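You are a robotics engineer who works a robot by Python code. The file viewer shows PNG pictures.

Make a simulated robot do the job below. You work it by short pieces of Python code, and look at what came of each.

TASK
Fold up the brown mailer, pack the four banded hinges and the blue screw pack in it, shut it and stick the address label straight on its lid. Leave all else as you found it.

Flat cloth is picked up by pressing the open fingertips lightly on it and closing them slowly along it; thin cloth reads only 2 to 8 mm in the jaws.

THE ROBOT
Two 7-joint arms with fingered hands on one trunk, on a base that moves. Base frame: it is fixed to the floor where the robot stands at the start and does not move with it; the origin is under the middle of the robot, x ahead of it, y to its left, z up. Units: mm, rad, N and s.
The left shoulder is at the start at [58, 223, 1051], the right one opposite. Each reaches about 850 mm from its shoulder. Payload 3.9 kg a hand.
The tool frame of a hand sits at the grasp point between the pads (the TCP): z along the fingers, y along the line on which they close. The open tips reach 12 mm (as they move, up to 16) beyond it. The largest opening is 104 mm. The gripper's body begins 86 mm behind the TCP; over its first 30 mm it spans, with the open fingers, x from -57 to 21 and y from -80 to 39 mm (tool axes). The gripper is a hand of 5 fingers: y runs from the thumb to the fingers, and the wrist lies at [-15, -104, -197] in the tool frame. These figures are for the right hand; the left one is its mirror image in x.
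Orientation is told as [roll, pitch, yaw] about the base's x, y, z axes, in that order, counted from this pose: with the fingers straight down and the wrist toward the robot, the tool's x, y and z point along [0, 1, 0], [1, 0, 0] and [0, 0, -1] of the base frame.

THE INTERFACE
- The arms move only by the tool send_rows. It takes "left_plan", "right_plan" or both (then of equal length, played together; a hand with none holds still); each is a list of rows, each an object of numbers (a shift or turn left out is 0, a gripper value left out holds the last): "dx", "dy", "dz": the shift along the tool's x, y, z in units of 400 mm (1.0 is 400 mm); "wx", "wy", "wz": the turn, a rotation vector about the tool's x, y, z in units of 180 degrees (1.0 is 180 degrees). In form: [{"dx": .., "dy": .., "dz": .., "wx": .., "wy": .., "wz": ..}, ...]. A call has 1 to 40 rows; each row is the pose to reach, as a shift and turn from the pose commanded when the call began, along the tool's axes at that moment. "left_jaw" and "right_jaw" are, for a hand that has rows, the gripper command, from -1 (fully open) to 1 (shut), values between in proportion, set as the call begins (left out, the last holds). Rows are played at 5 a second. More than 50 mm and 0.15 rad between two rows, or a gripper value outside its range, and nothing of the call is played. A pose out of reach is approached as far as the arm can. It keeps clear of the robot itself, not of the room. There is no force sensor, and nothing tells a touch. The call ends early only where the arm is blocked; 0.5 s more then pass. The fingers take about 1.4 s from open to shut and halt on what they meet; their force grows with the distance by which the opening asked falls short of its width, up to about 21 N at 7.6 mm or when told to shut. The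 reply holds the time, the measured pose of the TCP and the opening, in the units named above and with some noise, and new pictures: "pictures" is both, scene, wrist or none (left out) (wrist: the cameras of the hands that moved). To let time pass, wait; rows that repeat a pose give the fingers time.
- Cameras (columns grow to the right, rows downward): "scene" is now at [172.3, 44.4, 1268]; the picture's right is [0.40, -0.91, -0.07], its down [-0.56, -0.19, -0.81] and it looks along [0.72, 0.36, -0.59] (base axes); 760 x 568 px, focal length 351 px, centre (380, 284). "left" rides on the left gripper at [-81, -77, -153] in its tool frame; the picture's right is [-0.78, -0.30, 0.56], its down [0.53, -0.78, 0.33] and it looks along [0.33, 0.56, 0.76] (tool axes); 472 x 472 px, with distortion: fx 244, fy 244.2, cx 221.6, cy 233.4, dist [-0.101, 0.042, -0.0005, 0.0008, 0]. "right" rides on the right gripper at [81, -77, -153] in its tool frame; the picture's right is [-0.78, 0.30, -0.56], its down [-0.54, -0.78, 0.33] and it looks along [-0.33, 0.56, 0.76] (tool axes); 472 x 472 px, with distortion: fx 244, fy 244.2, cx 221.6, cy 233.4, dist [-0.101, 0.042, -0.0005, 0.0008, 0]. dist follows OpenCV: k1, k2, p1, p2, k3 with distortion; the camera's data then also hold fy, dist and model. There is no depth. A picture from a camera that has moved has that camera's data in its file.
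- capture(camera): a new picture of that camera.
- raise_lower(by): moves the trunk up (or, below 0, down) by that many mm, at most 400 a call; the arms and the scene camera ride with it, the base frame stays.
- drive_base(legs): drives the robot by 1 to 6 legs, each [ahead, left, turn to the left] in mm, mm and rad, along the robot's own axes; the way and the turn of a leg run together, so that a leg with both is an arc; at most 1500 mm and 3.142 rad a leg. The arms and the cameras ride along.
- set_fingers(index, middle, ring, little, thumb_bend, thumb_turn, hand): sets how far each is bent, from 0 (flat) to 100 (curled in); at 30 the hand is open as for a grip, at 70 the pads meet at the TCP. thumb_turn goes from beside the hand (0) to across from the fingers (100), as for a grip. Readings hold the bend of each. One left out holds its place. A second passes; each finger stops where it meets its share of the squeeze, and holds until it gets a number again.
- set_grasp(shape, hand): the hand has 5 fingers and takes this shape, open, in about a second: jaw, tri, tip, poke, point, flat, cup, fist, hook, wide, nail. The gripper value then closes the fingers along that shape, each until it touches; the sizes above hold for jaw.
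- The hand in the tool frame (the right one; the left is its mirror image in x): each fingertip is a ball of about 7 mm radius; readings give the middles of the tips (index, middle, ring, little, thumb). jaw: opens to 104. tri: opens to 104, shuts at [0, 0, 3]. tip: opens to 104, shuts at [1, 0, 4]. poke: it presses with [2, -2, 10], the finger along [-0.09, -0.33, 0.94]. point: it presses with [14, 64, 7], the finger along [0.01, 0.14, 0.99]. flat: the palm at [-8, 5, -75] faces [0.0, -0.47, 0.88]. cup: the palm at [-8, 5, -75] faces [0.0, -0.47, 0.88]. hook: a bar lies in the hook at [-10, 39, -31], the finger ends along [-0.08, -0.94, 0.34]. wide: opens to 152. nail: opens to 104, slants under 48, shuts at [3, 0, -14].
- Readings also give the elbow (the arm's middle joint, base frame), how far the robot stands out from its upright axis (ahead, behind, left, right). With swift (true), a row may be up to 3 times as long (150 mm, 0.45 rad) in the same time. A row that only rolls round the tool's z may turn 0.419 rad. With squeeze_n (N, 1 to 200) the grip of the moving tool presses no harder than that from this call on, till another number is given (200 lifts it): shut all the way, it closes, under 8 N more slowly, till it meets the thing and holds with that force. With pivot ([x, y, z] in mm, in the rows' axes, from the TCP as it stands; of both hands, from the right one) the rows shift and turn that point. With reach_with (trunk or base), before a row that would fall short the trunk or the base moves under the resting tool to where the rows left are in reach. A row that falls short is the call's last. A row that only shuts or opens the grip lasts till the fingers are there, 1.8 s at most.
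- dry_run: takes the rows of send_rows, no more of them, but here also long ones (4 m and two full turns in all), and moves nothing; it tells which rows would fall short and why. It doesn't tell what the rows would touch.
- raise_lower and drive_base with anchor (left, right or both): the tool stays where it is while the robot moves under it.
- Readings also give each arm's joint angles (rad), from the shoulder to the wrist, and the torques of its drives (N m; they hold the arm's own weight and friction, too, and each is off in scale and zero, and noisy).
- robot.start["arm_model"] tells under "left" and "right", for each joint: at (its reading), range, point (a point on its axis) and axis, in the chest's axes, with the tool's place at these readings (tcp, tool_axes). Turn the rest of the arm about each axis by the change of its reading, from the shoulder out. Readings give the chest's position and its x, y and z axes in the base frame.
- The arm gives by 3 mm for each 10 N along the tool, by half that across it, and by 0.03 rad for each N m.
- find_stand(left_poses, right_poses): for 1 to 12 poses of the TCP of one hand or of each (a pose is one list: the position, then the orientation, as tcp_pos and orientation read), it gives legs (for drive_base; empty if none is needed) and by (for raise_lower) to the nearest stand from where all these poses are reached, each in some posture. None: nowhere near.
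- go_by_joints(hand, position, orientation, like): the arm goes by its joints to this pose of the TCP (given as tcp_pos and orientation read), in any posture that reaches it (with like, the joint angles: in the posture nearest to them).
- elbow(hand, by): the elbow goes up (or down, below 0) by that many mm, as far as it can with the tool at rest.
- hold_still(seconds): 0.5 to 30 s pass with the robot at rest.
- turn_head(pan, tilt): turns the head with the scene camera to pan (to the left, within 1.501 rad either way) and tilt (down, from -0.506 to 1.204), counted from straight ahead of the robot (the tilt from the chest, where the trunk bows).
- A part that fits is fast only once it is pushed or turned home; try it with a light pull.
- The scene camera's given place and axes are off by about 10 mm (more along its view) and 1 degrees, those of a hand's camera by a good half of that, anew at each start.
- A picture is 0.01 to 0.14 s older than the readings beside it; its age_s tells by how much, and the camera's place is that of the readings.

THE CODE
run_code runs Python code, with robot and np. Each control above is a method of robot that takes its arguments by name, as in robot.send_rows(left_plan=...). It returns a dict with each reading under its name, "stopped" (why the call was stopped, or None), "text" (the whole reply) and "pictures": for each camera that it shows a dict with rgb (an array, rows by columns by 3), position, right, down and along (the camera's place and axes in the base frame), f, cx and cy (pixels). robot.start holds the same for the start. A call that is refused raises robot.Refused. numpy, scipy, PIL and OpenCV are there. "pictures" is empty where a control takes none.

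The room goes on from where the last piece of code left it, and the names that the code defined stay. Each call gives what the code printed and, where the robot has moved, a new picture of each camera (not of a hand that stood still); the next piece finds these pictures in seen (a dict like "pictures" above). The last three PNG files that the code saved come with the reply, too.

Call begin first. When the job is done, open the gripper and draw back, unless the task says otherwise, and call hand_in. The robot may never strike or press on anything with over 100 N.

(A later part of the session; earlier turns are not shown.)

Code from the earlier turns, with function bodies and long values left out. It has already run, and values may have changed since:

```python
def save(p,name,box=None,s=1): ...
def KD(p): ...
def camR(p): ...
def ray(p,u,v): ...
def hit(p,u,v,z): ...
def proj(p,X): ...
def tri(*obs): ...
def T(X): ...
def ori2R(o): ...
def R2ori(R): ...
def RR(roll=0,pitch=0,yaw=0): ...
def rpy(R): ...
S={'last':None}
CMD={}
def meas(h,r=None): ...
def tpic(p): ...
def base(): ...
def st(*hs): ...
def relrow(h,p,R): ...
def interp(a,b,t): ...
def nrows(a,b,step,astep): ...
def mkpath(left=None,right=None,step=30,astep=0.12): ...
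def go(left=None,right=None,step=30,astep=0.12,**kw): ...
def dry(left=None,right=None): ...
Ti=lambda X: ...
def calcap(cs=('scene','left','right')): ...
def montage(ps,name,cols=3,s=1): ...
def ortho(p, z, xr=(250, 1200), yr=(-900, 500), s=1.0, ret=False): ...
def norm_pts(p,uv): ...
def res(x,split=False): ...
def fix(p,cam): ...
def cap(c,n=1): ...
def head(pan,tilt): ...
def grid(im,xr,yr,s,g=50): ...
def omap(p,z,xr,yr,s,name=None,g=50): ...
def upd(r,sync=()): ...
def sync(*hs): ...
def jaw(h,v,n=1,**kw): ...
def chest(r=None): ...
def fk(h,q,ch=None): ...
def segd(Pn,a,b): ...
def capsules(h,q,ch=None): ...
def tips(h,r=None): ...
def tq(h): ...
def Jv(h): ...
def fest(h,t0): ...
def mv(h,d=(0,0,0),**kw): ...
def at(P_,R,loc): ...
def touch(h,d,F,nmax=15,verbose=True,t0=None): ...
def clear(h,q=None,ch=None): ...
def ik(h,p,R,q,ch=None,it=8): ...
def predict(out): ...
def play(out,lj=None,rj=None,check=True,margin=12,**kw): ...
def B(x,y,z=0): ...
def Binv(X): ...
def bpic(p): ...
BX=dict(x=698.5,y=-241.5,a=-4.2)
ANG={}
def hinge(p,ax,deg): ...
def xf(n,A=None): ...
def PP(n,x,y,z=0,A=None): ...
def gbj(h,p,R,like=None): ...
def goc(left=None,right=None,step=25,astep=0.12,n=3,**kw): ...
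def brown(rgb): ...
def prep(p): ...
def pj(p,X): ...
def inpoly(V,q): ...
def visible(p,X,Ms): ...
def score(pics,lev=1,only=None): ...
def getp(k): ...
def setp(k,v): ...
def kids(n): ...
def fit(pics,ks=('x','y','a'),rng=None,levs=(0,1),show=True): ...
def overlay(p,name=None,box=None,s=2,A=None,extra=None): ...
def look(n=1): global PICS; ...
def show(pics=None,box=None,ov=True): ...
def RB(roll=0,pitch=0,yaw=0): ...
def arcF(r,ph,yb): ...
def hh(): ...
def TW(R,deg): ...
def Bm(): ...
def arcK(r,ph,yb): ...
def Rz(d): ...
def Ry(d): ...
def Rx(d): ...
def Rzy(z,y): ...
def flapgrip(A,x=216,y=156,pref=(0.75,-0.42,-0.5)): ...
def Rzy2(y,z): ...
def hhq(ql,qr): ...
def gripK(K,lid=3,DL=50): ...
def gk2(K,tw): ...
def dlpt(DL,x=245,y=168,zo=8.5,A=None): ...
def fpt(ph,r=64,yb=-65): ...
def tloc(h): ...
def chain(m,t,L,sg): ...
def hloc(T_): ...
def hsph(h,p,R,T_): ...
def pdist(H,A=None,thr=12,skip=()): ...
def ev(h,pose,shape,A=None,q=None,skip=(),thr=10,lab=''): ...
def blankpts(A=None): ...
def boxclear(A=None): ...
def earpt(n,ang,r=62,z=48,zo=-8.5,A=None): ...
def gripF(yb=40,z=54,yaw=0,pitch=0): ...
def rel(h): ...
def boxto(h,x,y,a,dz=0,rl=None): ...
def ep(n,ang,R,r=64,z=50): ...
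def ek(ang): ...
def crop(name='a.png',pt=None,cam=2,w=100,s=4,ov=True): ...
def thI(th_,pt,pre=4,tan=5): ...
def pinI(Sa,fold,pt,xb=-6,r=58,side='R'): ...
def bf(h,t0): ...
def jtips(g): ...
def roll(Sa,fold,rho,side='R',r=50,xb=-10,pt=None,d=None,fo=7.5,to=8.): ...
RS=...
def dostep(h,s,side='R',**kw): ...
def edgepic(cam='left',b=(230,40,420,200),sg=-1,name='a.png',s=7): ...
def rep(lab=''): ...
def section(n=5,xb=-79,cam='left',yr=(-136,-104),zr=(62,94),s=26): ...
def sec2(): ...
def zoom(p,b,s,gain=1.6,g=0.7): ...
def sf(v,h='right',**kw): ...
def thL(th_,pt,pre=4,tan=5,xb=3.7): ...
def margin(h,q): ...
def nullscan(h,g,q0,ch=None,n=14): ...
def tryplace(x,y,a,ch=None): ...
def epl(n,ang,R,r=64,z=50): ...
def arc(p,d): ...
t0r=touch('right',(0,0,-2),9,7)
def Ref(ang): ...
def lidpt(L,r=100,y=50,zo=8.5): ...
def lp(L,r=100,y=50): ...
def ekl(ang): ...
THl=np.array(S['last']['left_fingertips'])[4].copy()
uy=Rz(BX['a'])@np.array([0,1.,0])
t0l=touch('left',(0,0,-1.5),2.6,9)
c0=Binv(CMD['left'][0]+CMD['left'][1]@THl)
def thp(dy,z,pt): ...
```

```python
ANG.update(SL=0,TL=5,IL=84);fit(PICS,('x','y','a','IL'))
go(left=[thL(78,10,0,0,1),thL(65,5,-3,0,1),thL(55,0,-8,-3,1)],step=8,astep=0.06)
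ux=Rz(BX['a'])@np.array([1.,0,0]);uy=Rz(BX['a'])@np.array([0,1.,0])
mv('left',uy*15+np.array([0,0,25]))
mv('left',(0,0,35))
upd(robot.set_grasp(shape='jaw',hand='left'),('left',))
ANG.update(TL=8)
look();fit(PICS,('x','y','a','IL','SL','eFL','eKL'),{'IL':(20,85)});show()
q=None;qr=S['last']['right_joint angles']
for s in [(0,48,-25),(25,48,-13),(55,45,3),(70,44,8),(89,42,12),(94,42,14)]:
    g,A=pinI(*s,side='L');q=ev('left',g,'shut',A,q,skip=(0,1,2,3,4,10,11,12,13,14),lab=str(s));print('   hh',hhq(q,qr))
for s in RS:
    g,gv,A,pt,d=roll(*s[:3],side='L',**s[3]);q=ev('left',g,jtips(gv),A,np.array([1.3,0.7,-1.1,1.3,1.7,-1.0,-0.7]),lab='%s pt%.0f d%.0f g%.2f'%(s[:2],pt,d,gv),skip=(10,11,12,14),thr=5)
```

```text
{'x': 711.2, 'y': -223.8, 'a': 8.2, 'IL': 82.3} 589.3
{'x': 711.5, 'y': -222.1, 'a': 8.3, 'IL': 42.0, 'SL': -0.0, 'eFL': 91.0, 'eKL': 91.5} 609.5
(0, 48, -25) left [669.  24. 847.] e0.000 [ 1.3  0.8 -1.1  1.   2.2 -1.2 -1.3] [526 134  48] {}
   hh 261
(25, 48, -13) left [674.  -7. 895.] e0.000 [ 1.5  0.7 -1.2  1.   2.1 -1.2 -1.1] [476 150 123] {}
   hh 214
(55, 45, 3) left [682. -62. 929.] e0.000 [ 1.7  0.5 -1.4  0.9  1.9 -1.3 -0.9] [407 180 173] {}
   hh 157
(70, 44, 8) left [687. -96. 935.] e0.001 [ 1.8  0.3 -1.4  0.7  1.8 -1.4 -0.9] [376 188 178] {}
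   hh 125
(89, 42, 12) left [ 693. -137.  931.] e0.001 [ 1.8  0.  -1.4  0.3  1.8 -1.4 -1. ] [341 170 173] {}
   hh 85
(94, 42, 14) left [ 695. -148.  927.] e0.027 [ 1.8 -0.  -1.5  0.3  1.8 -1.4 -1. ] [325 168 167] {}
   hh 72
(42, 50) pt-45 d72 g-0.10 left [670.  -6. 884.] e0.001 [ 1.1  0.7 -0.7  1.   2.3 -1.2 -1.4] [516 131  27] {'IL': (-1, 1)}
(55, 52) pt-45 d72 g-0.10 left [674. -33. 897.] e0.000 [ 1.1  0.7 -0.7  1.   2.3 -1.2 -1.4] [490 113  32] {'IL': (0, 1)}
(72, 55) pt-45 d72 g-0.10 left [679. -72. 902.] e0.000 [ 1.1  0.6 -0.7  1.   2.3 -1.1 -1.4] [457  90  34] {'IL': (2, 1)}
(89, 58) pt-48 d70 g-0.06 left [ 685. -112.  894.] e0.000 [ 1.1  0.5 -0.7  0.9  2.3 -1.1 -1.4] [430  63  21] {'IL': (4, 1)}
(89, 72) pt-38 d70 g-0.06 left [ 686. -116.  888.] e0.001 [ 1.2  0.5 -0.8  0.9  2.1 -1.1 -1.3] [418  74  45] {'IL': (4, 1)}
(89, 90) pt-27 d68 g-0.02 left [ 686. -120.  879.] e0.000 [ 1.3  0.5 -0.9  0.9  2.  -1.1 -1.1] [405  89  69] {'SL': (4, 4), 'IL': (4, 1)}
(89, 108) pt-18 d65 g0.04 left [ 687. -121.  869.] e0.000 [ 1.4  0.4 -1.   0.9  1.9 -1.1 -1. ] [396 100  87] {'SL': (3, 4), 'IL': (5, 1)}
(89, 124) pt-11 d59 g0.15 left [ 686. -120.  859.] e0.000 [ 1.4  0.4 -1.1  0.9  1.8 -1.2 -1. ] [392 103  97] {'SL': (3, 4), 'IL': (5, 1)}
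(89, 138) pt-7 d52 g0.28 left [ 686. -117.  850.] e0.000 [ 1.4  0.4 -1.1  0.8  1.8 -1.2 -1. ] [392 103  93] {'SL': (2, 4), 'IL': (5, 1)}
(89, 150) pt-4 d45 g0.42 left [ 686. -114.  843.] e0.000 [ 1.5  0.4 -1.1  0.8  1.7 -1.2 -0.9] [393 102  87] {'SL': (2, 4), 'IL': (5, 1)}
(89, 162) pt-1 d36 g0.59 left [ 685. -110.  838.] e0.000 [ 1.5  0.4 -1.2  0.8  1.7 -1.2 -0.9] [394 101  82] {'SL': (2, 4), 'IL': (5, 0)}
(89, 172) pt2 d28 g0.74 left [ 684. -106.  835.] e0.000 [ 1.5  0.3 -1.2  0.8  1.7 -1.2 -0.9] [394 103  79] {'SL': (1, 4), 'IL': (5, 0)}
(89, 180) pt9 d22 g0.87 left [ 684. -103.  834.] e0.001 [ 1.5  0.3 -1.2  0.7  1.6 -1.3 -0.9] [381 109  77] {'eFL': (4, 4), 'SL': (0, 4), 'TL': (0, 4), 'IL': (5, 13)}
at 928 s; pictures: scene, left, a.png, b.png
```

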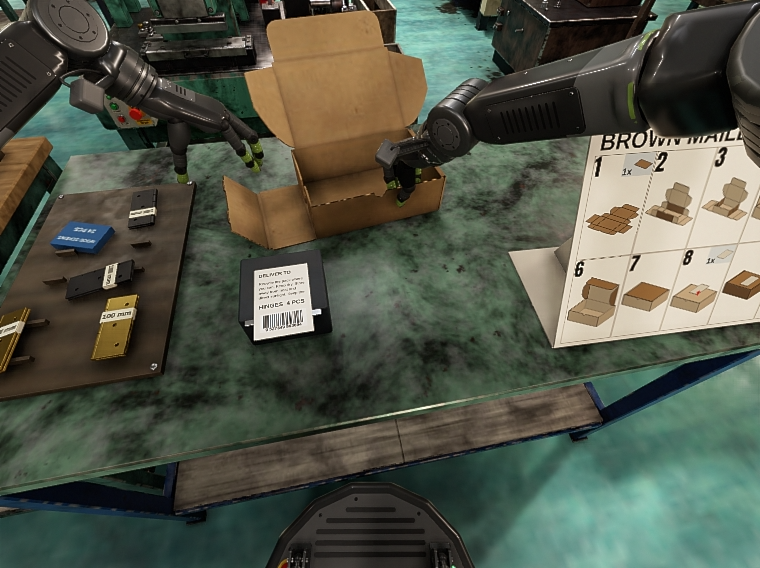

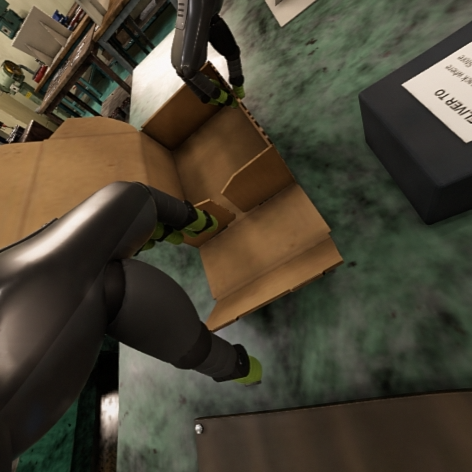

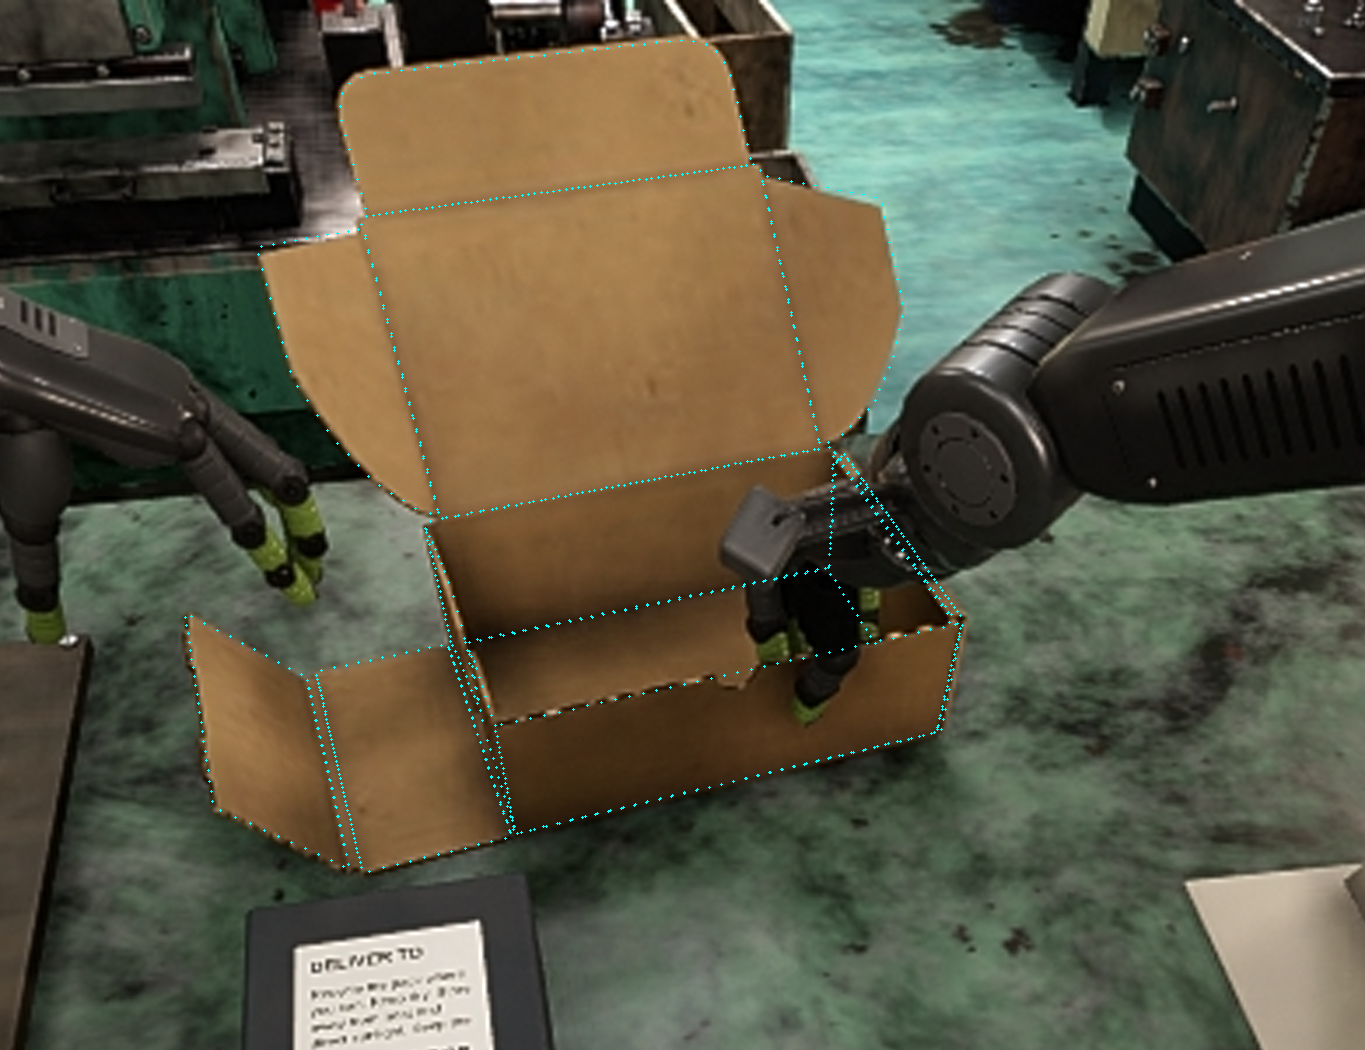

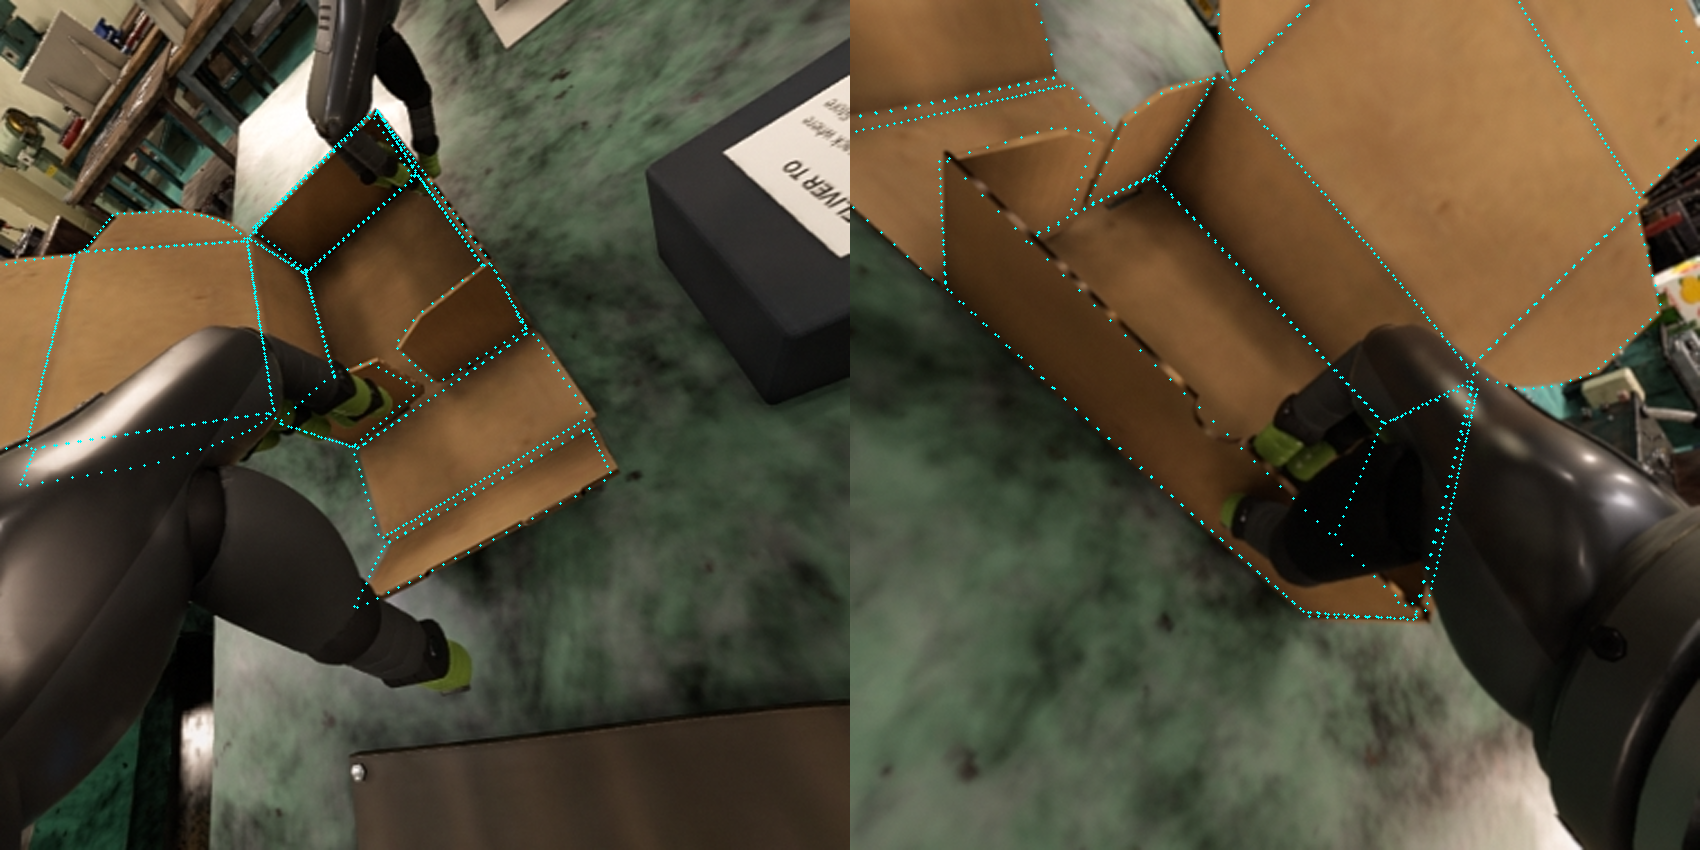

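```python
g,A=pinI(0,50,-25,side='L')
jaw('left',0.0,3)
print(pdist(hsph('left',*g,tloc('left'))))
goc(left=[(g[0]-g[1][:,2]*45+[0,0,15],g[1]),(g[0]-g[1][:,2]*20+[0,0,3],g[1]),g],step=15,n=4)
print(jaw('left',1,5,squeeze_n=7))
look();fit(PICS,('x','y','a','IL'))
mv('right',(0,0,6));print(bf('right',t0r))
RL=rel('right');LL=rel('left');print(rpy(RL[1]));RL=(RL[0],RR(0,0,7))
w=(692,-214,13)
go(left=boxto('left',*w,rl=LL),right=boxto('right',*w,rl=RL),step=5,astep=0.03);BX.update(x=w[0],y=w[1],a=w[2])
look();fit(PICS,('x','y','a','F','IL'),{'a':(6,16)});print(boxclear(),clear('left'),clear('right'));show();st()
```

```text
{}
0.0
{'x': 709.8, 'y': -219.3, 'a': 8.6, 'IL': 42.5} 560.1
[ 0.6 -1.9 -3.1]
[ 0.     0.    12.406]
{'x': 691.7, 'y': -213.8, 'a': 13.1, 'F': 90.0, 'IL': 43.8} 545.1
{'card': 152, 'disp': 39, 'tray': 68, 'xmax': 968} [509  98  51] [ 35 133 100]
left: p=[633.   20.6 848.4] rpy=[  0.3 -25.4 -77.5] err=[-0.4 -3.3  0.5] rot=[-0.3 -0.3 -0.1] w=0.0 elbow=[331. 327. 985.]
    q [1.206, 0.948, -1.07, 1.335, 2.227, -0.949, -1.173] bend [69.0, 71.0, 71.0, 72.0, 69.0, 100.0]
right: p=[ 623.  -267.8  855.1] rpy=[-0.1  0.  20.2] err=[-1.9  0.6  3.7] rot=[-0.1 -0.   0.2] w=0.0 elbow=[ 298. -464. 1182.]
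    q [2.086, 0.305, -2.288, 1.388, 1.737, -0.497, 0.539] bend [71.0, 71.0, 71.0, 72.0, 68.0, 100.0]
  t 941.1 base (array([ 10.801, -98.08 ]), -0.19499999999999995) chest [  23. -100. 1081.] [-201.0, 190.0]
at 941 s; pictures: scene, right, left, a.png, b.png
```

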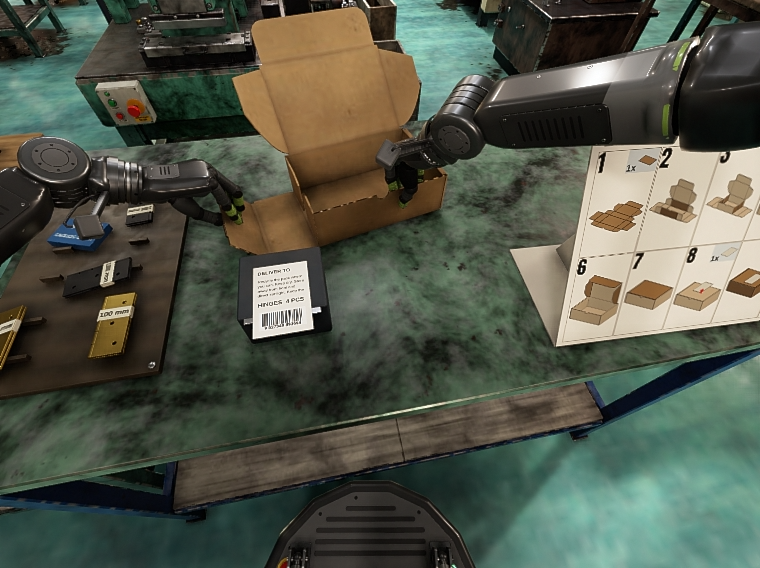

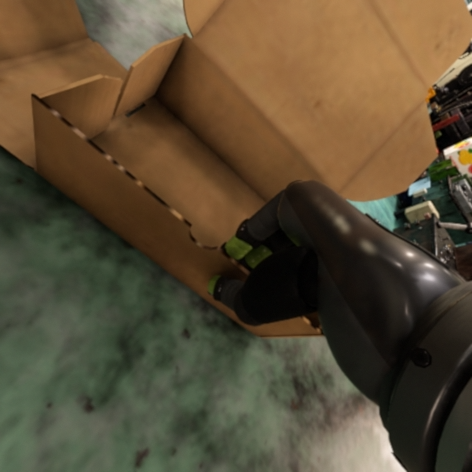

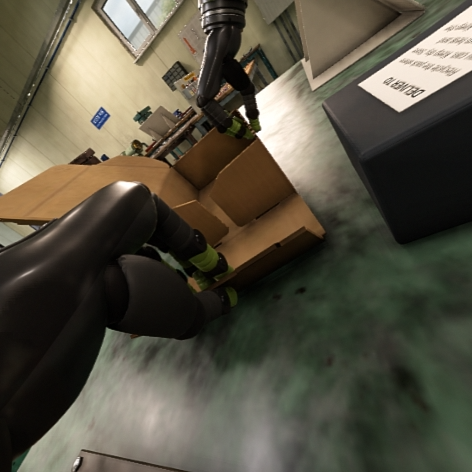

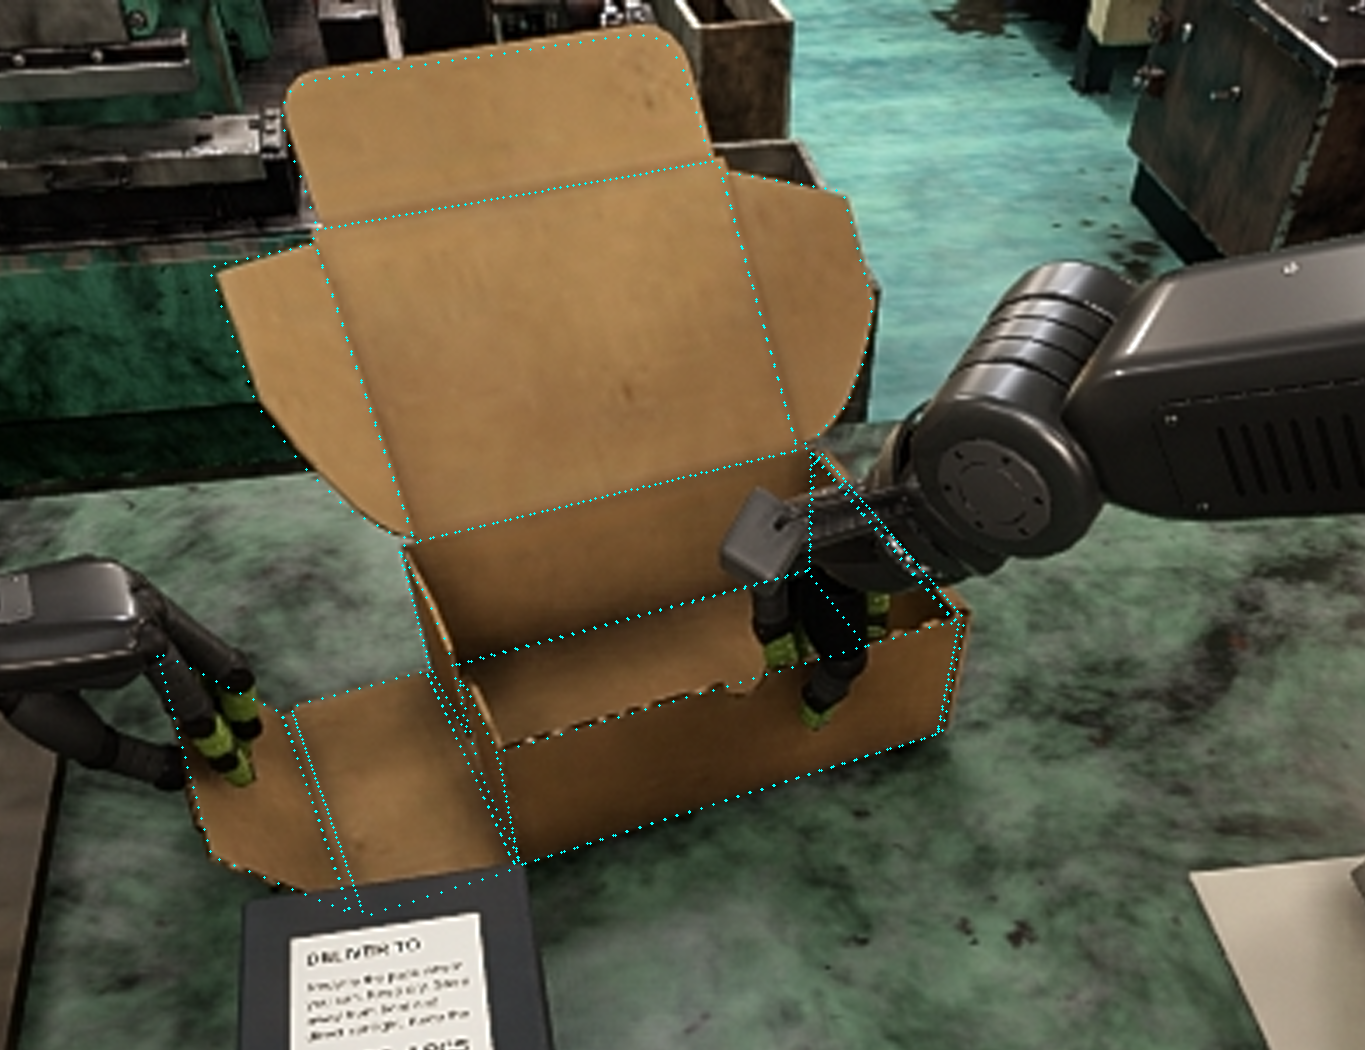

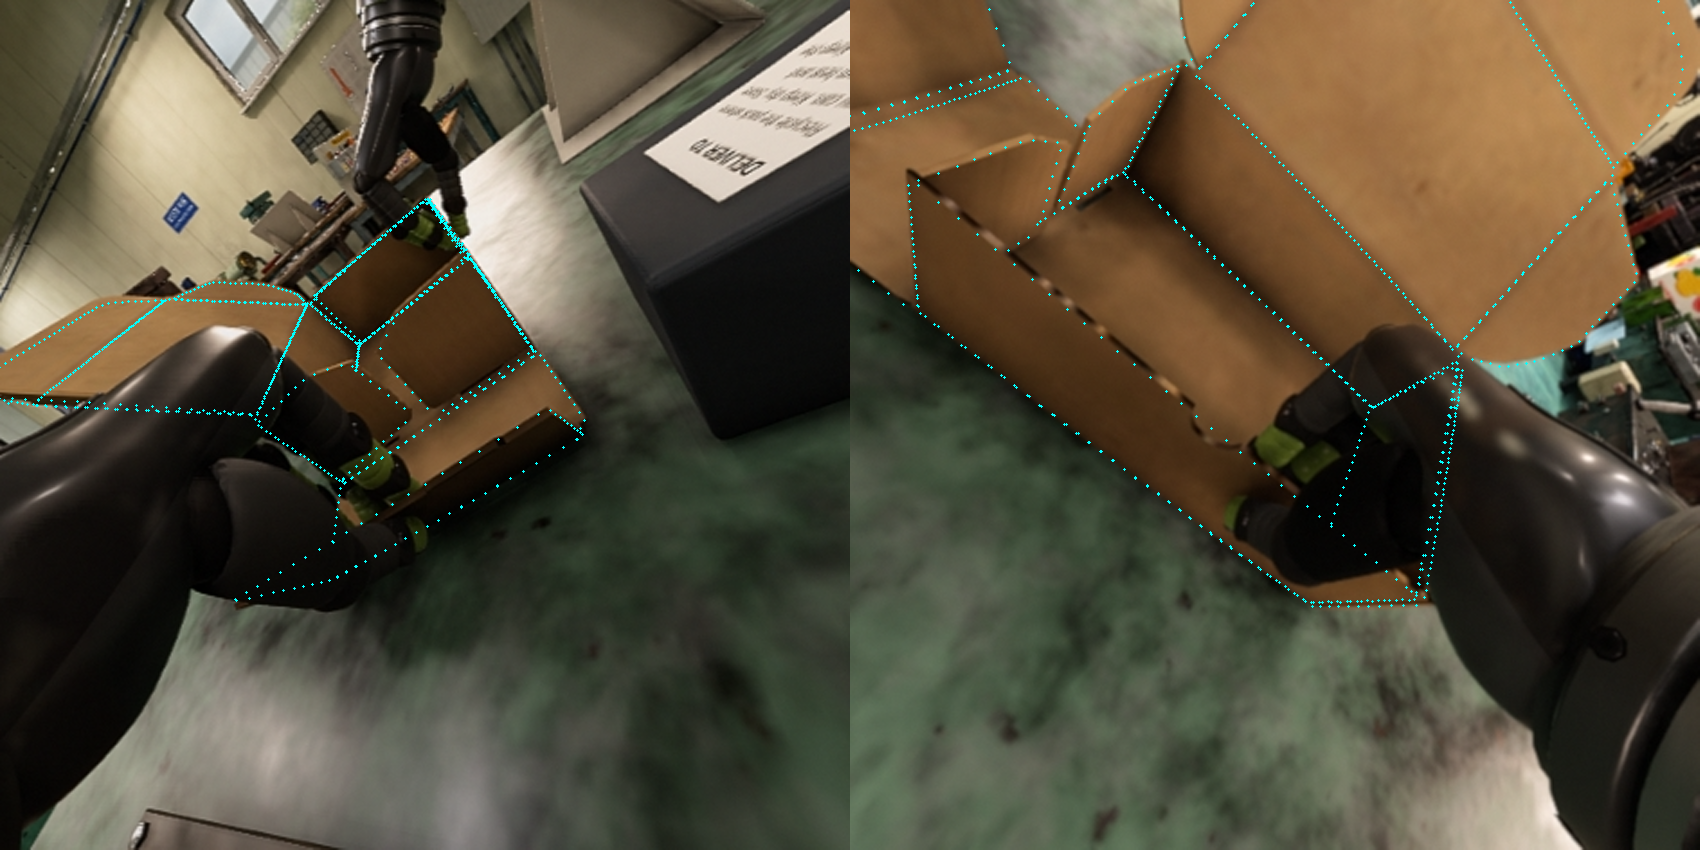

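```python
ux=Rz(BX['a'])@np.array([1.,0,0]);uy=Rz(BX['a'])@np.array([0,1.,0])
upd(robot.elbow(hand='right',by=30),())
t0r=touch('right',(0,0,-2),9,8)
look();fit(PICS,('x','y','a','F','K','lid'))
t0l=tq('left')
for s in [(12,50,-20),(25,50,-13),(40,48,-5),(55,46,3),(70,44,10)]:
    g,A=pinI(*s,side='L');go(left=g,step=10,astep=0.07);print(s,bf('left',t0l),bf('right',t0r),hh(),clear('left'))
ANG.update({k:A[k] for k in ('SL','TL','IL')});look();fit(PICS,('x','y','a','IL','SL','K'));show()
```

```text
[ 624.892 -268.349  849.444] [847.1 846.7 850.4 864.5 850.5] [ 1.8  1.3 -1.2]
  [ 624.892 -268.349  847.444] [848.5 846.7 850.8 864.4 850.5] [2.4 1.9 3.6]
  [ 624.892 -268.349  845.444] [848.3 847.1 850.1 864.2 849.3] [0.7 3.1 5.5]
  [ 624.892 -268.349  843.444] [847.1 847.9 849.9 864.1 849.2] [ 0.1  2.  10.3]
{'x': 691.7, 'y': -216.0, 'a': 13.3, 'F': 88.8, 'K': 82.6, 'lid': -36.2} 568.1
(12, 50, -20) [-0.8  0.3 -2.1] [-1.7 -0.4 11.5] 222 [487 102  85]
(25, 50, -13) [-2.   2.4 -2.3] [-2.   0.3 10.8] 196 [459 117 122]
(40, 48, -5) [-2.1  2.6 -2.6] [-1.7  0.2 10.8] 169 [425 138 144]
(55, 46, 3) [-2.3  3.6 -2.3] [-1.9  1.1 10.4] 142 [390 155 169]
(70, 44, 10) [-2.5  3.  -3.6] [-1.5  1.  10.1] 119 [356 165 181]
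{'x': 691.0, 'y': -212.4, 'a': 13.7, 'IL': 27.4, 'SL': 72.9, 'K': 82.3} 543.6
at 952 s; pictures: scene, right, left, a.png, b.png
```

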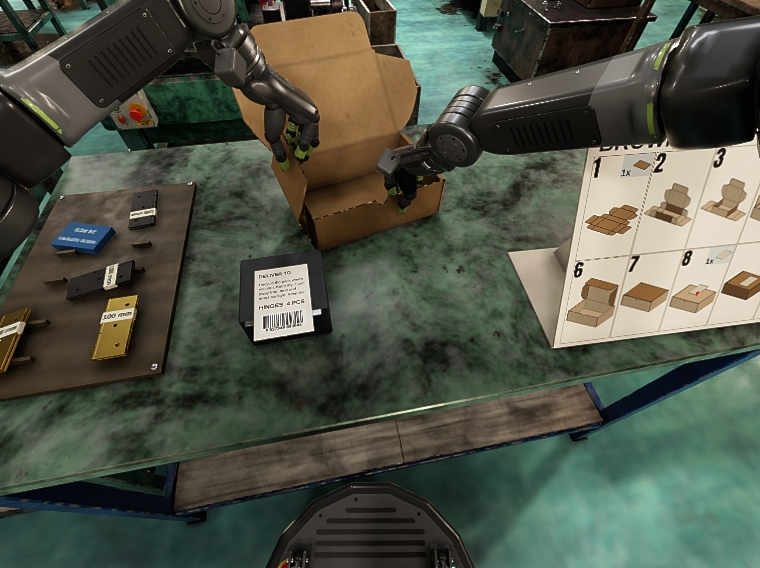

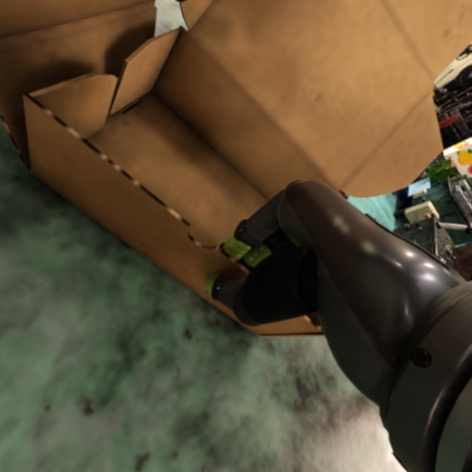

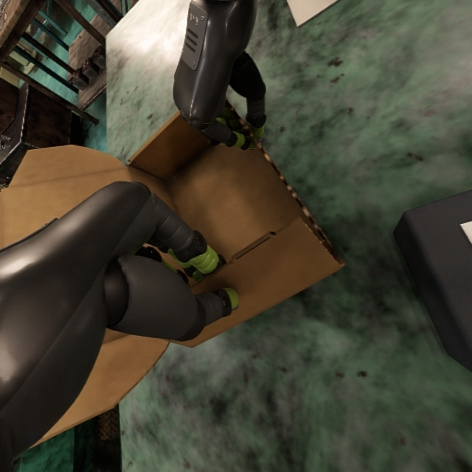

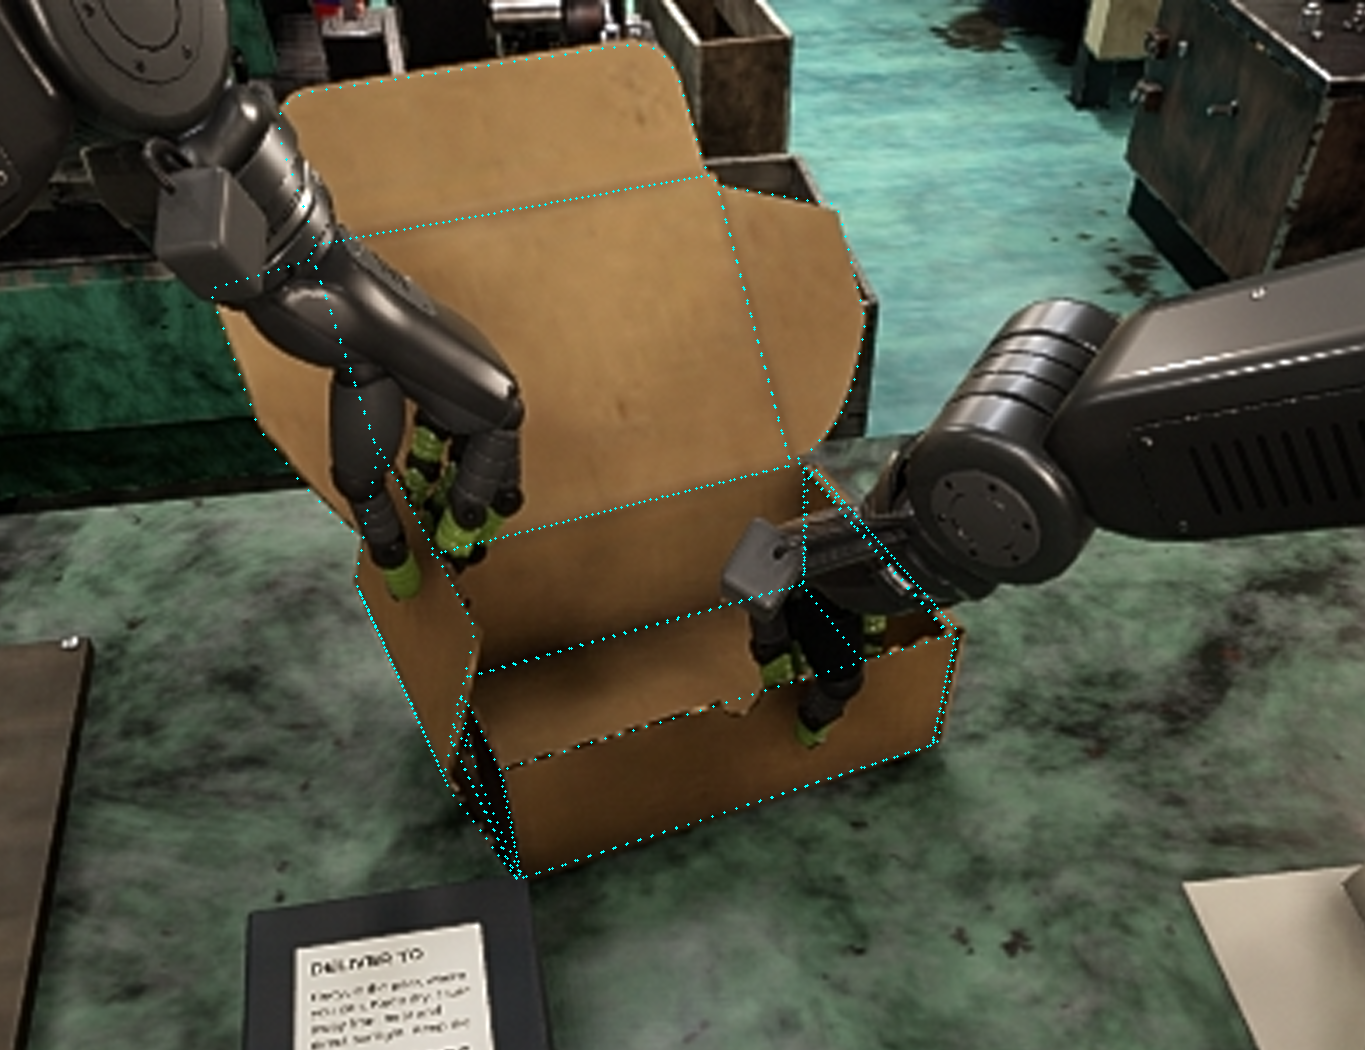

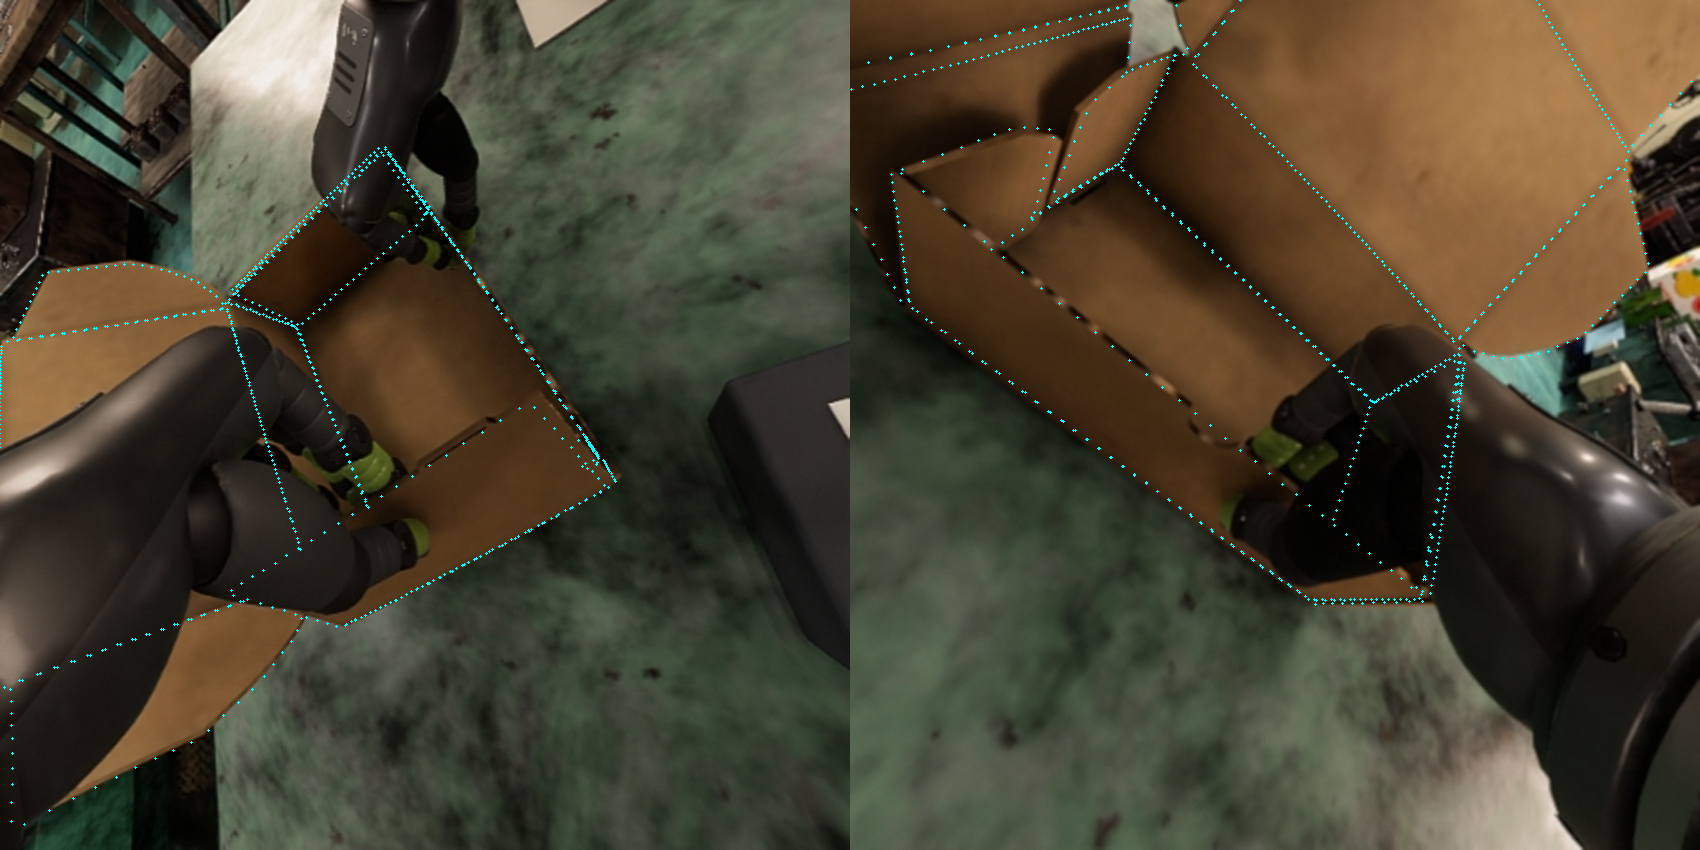

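```python
for s in [(80,42,14),(89,40,17),(94,40,18)]:
    g,A=pinI(*s,side='L');go(left=g,step=10,astep=0.07);print(s,bf('left',t0l),bf('right',t0r),hh(),clear('left'))
ANG.update(SL=89,TL=10,IL=32);look();fit(PICS,('x','y','a','IL','SL','K'));im=overlay(PICS[2],None,(0,0,260,200),4);save(im,'c.png');st('left')
go(left=[pinI(*s,side='L')[0] for s in [(80,43,15),(68,45,10),(58,46,6)]],step=12,astep=0.07)
jaw('left',-0.2,3)
mv('left',(0,0,45))
ANG['SL']=55;look();fit(PICS,('x','y','a','IL','SL','eFL','eKL','K'),{'SL':(35,70)});show()
```

```text
(80, 42, 14) [-2.   2.1 -4.2] [-1.2  0.5 10. ] 101 [337 169 179]
(89, 40, 17) [-2.   2.9 -3.9] [-1.3  1.7 10.2] 83 [315 172 175]
(94, 40, 18) [-2.7  4.  -4.7] [-0.6 -0.5  9. ] 74 [304 173 170]
{'x': 692.3, 'y': -213.4, 'a': 13.4, 'IL': 30.3, 'SL': 90.0, 'K': 83.5} 506.7
left: p=[ 665.2 -139.4  930.1] rpy=[ -0.1  18.3 -76.5] err=[-1.7 -0.2  2. ] rot=[ 0.3  0.1 -0.2] w=0.0 elbow=[ 422.   73. 1110.]
    q [1.777, 0.133, -1.442, 0.623, 1.7, -1.454, -0.651] bend [70.0, 71.0, 72.0, 71.0, 69.0, 100.0]
  t 954.9 base (array([ 10.801, -98.08 ]), -0.19499999999999995) chest [  20. -101. 1086.] [-201.0, 190.0]
{'x': 691.3, 'y': -213.9, 'a': 13.8, 'IL': 35.2, 'SL': 57.9, 'eFL': 93.4, 'eKL': 89.7, 'K': 81.9} 549.9
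at 961 s; pictures: scene, left, c.png, a.png, b.png
```

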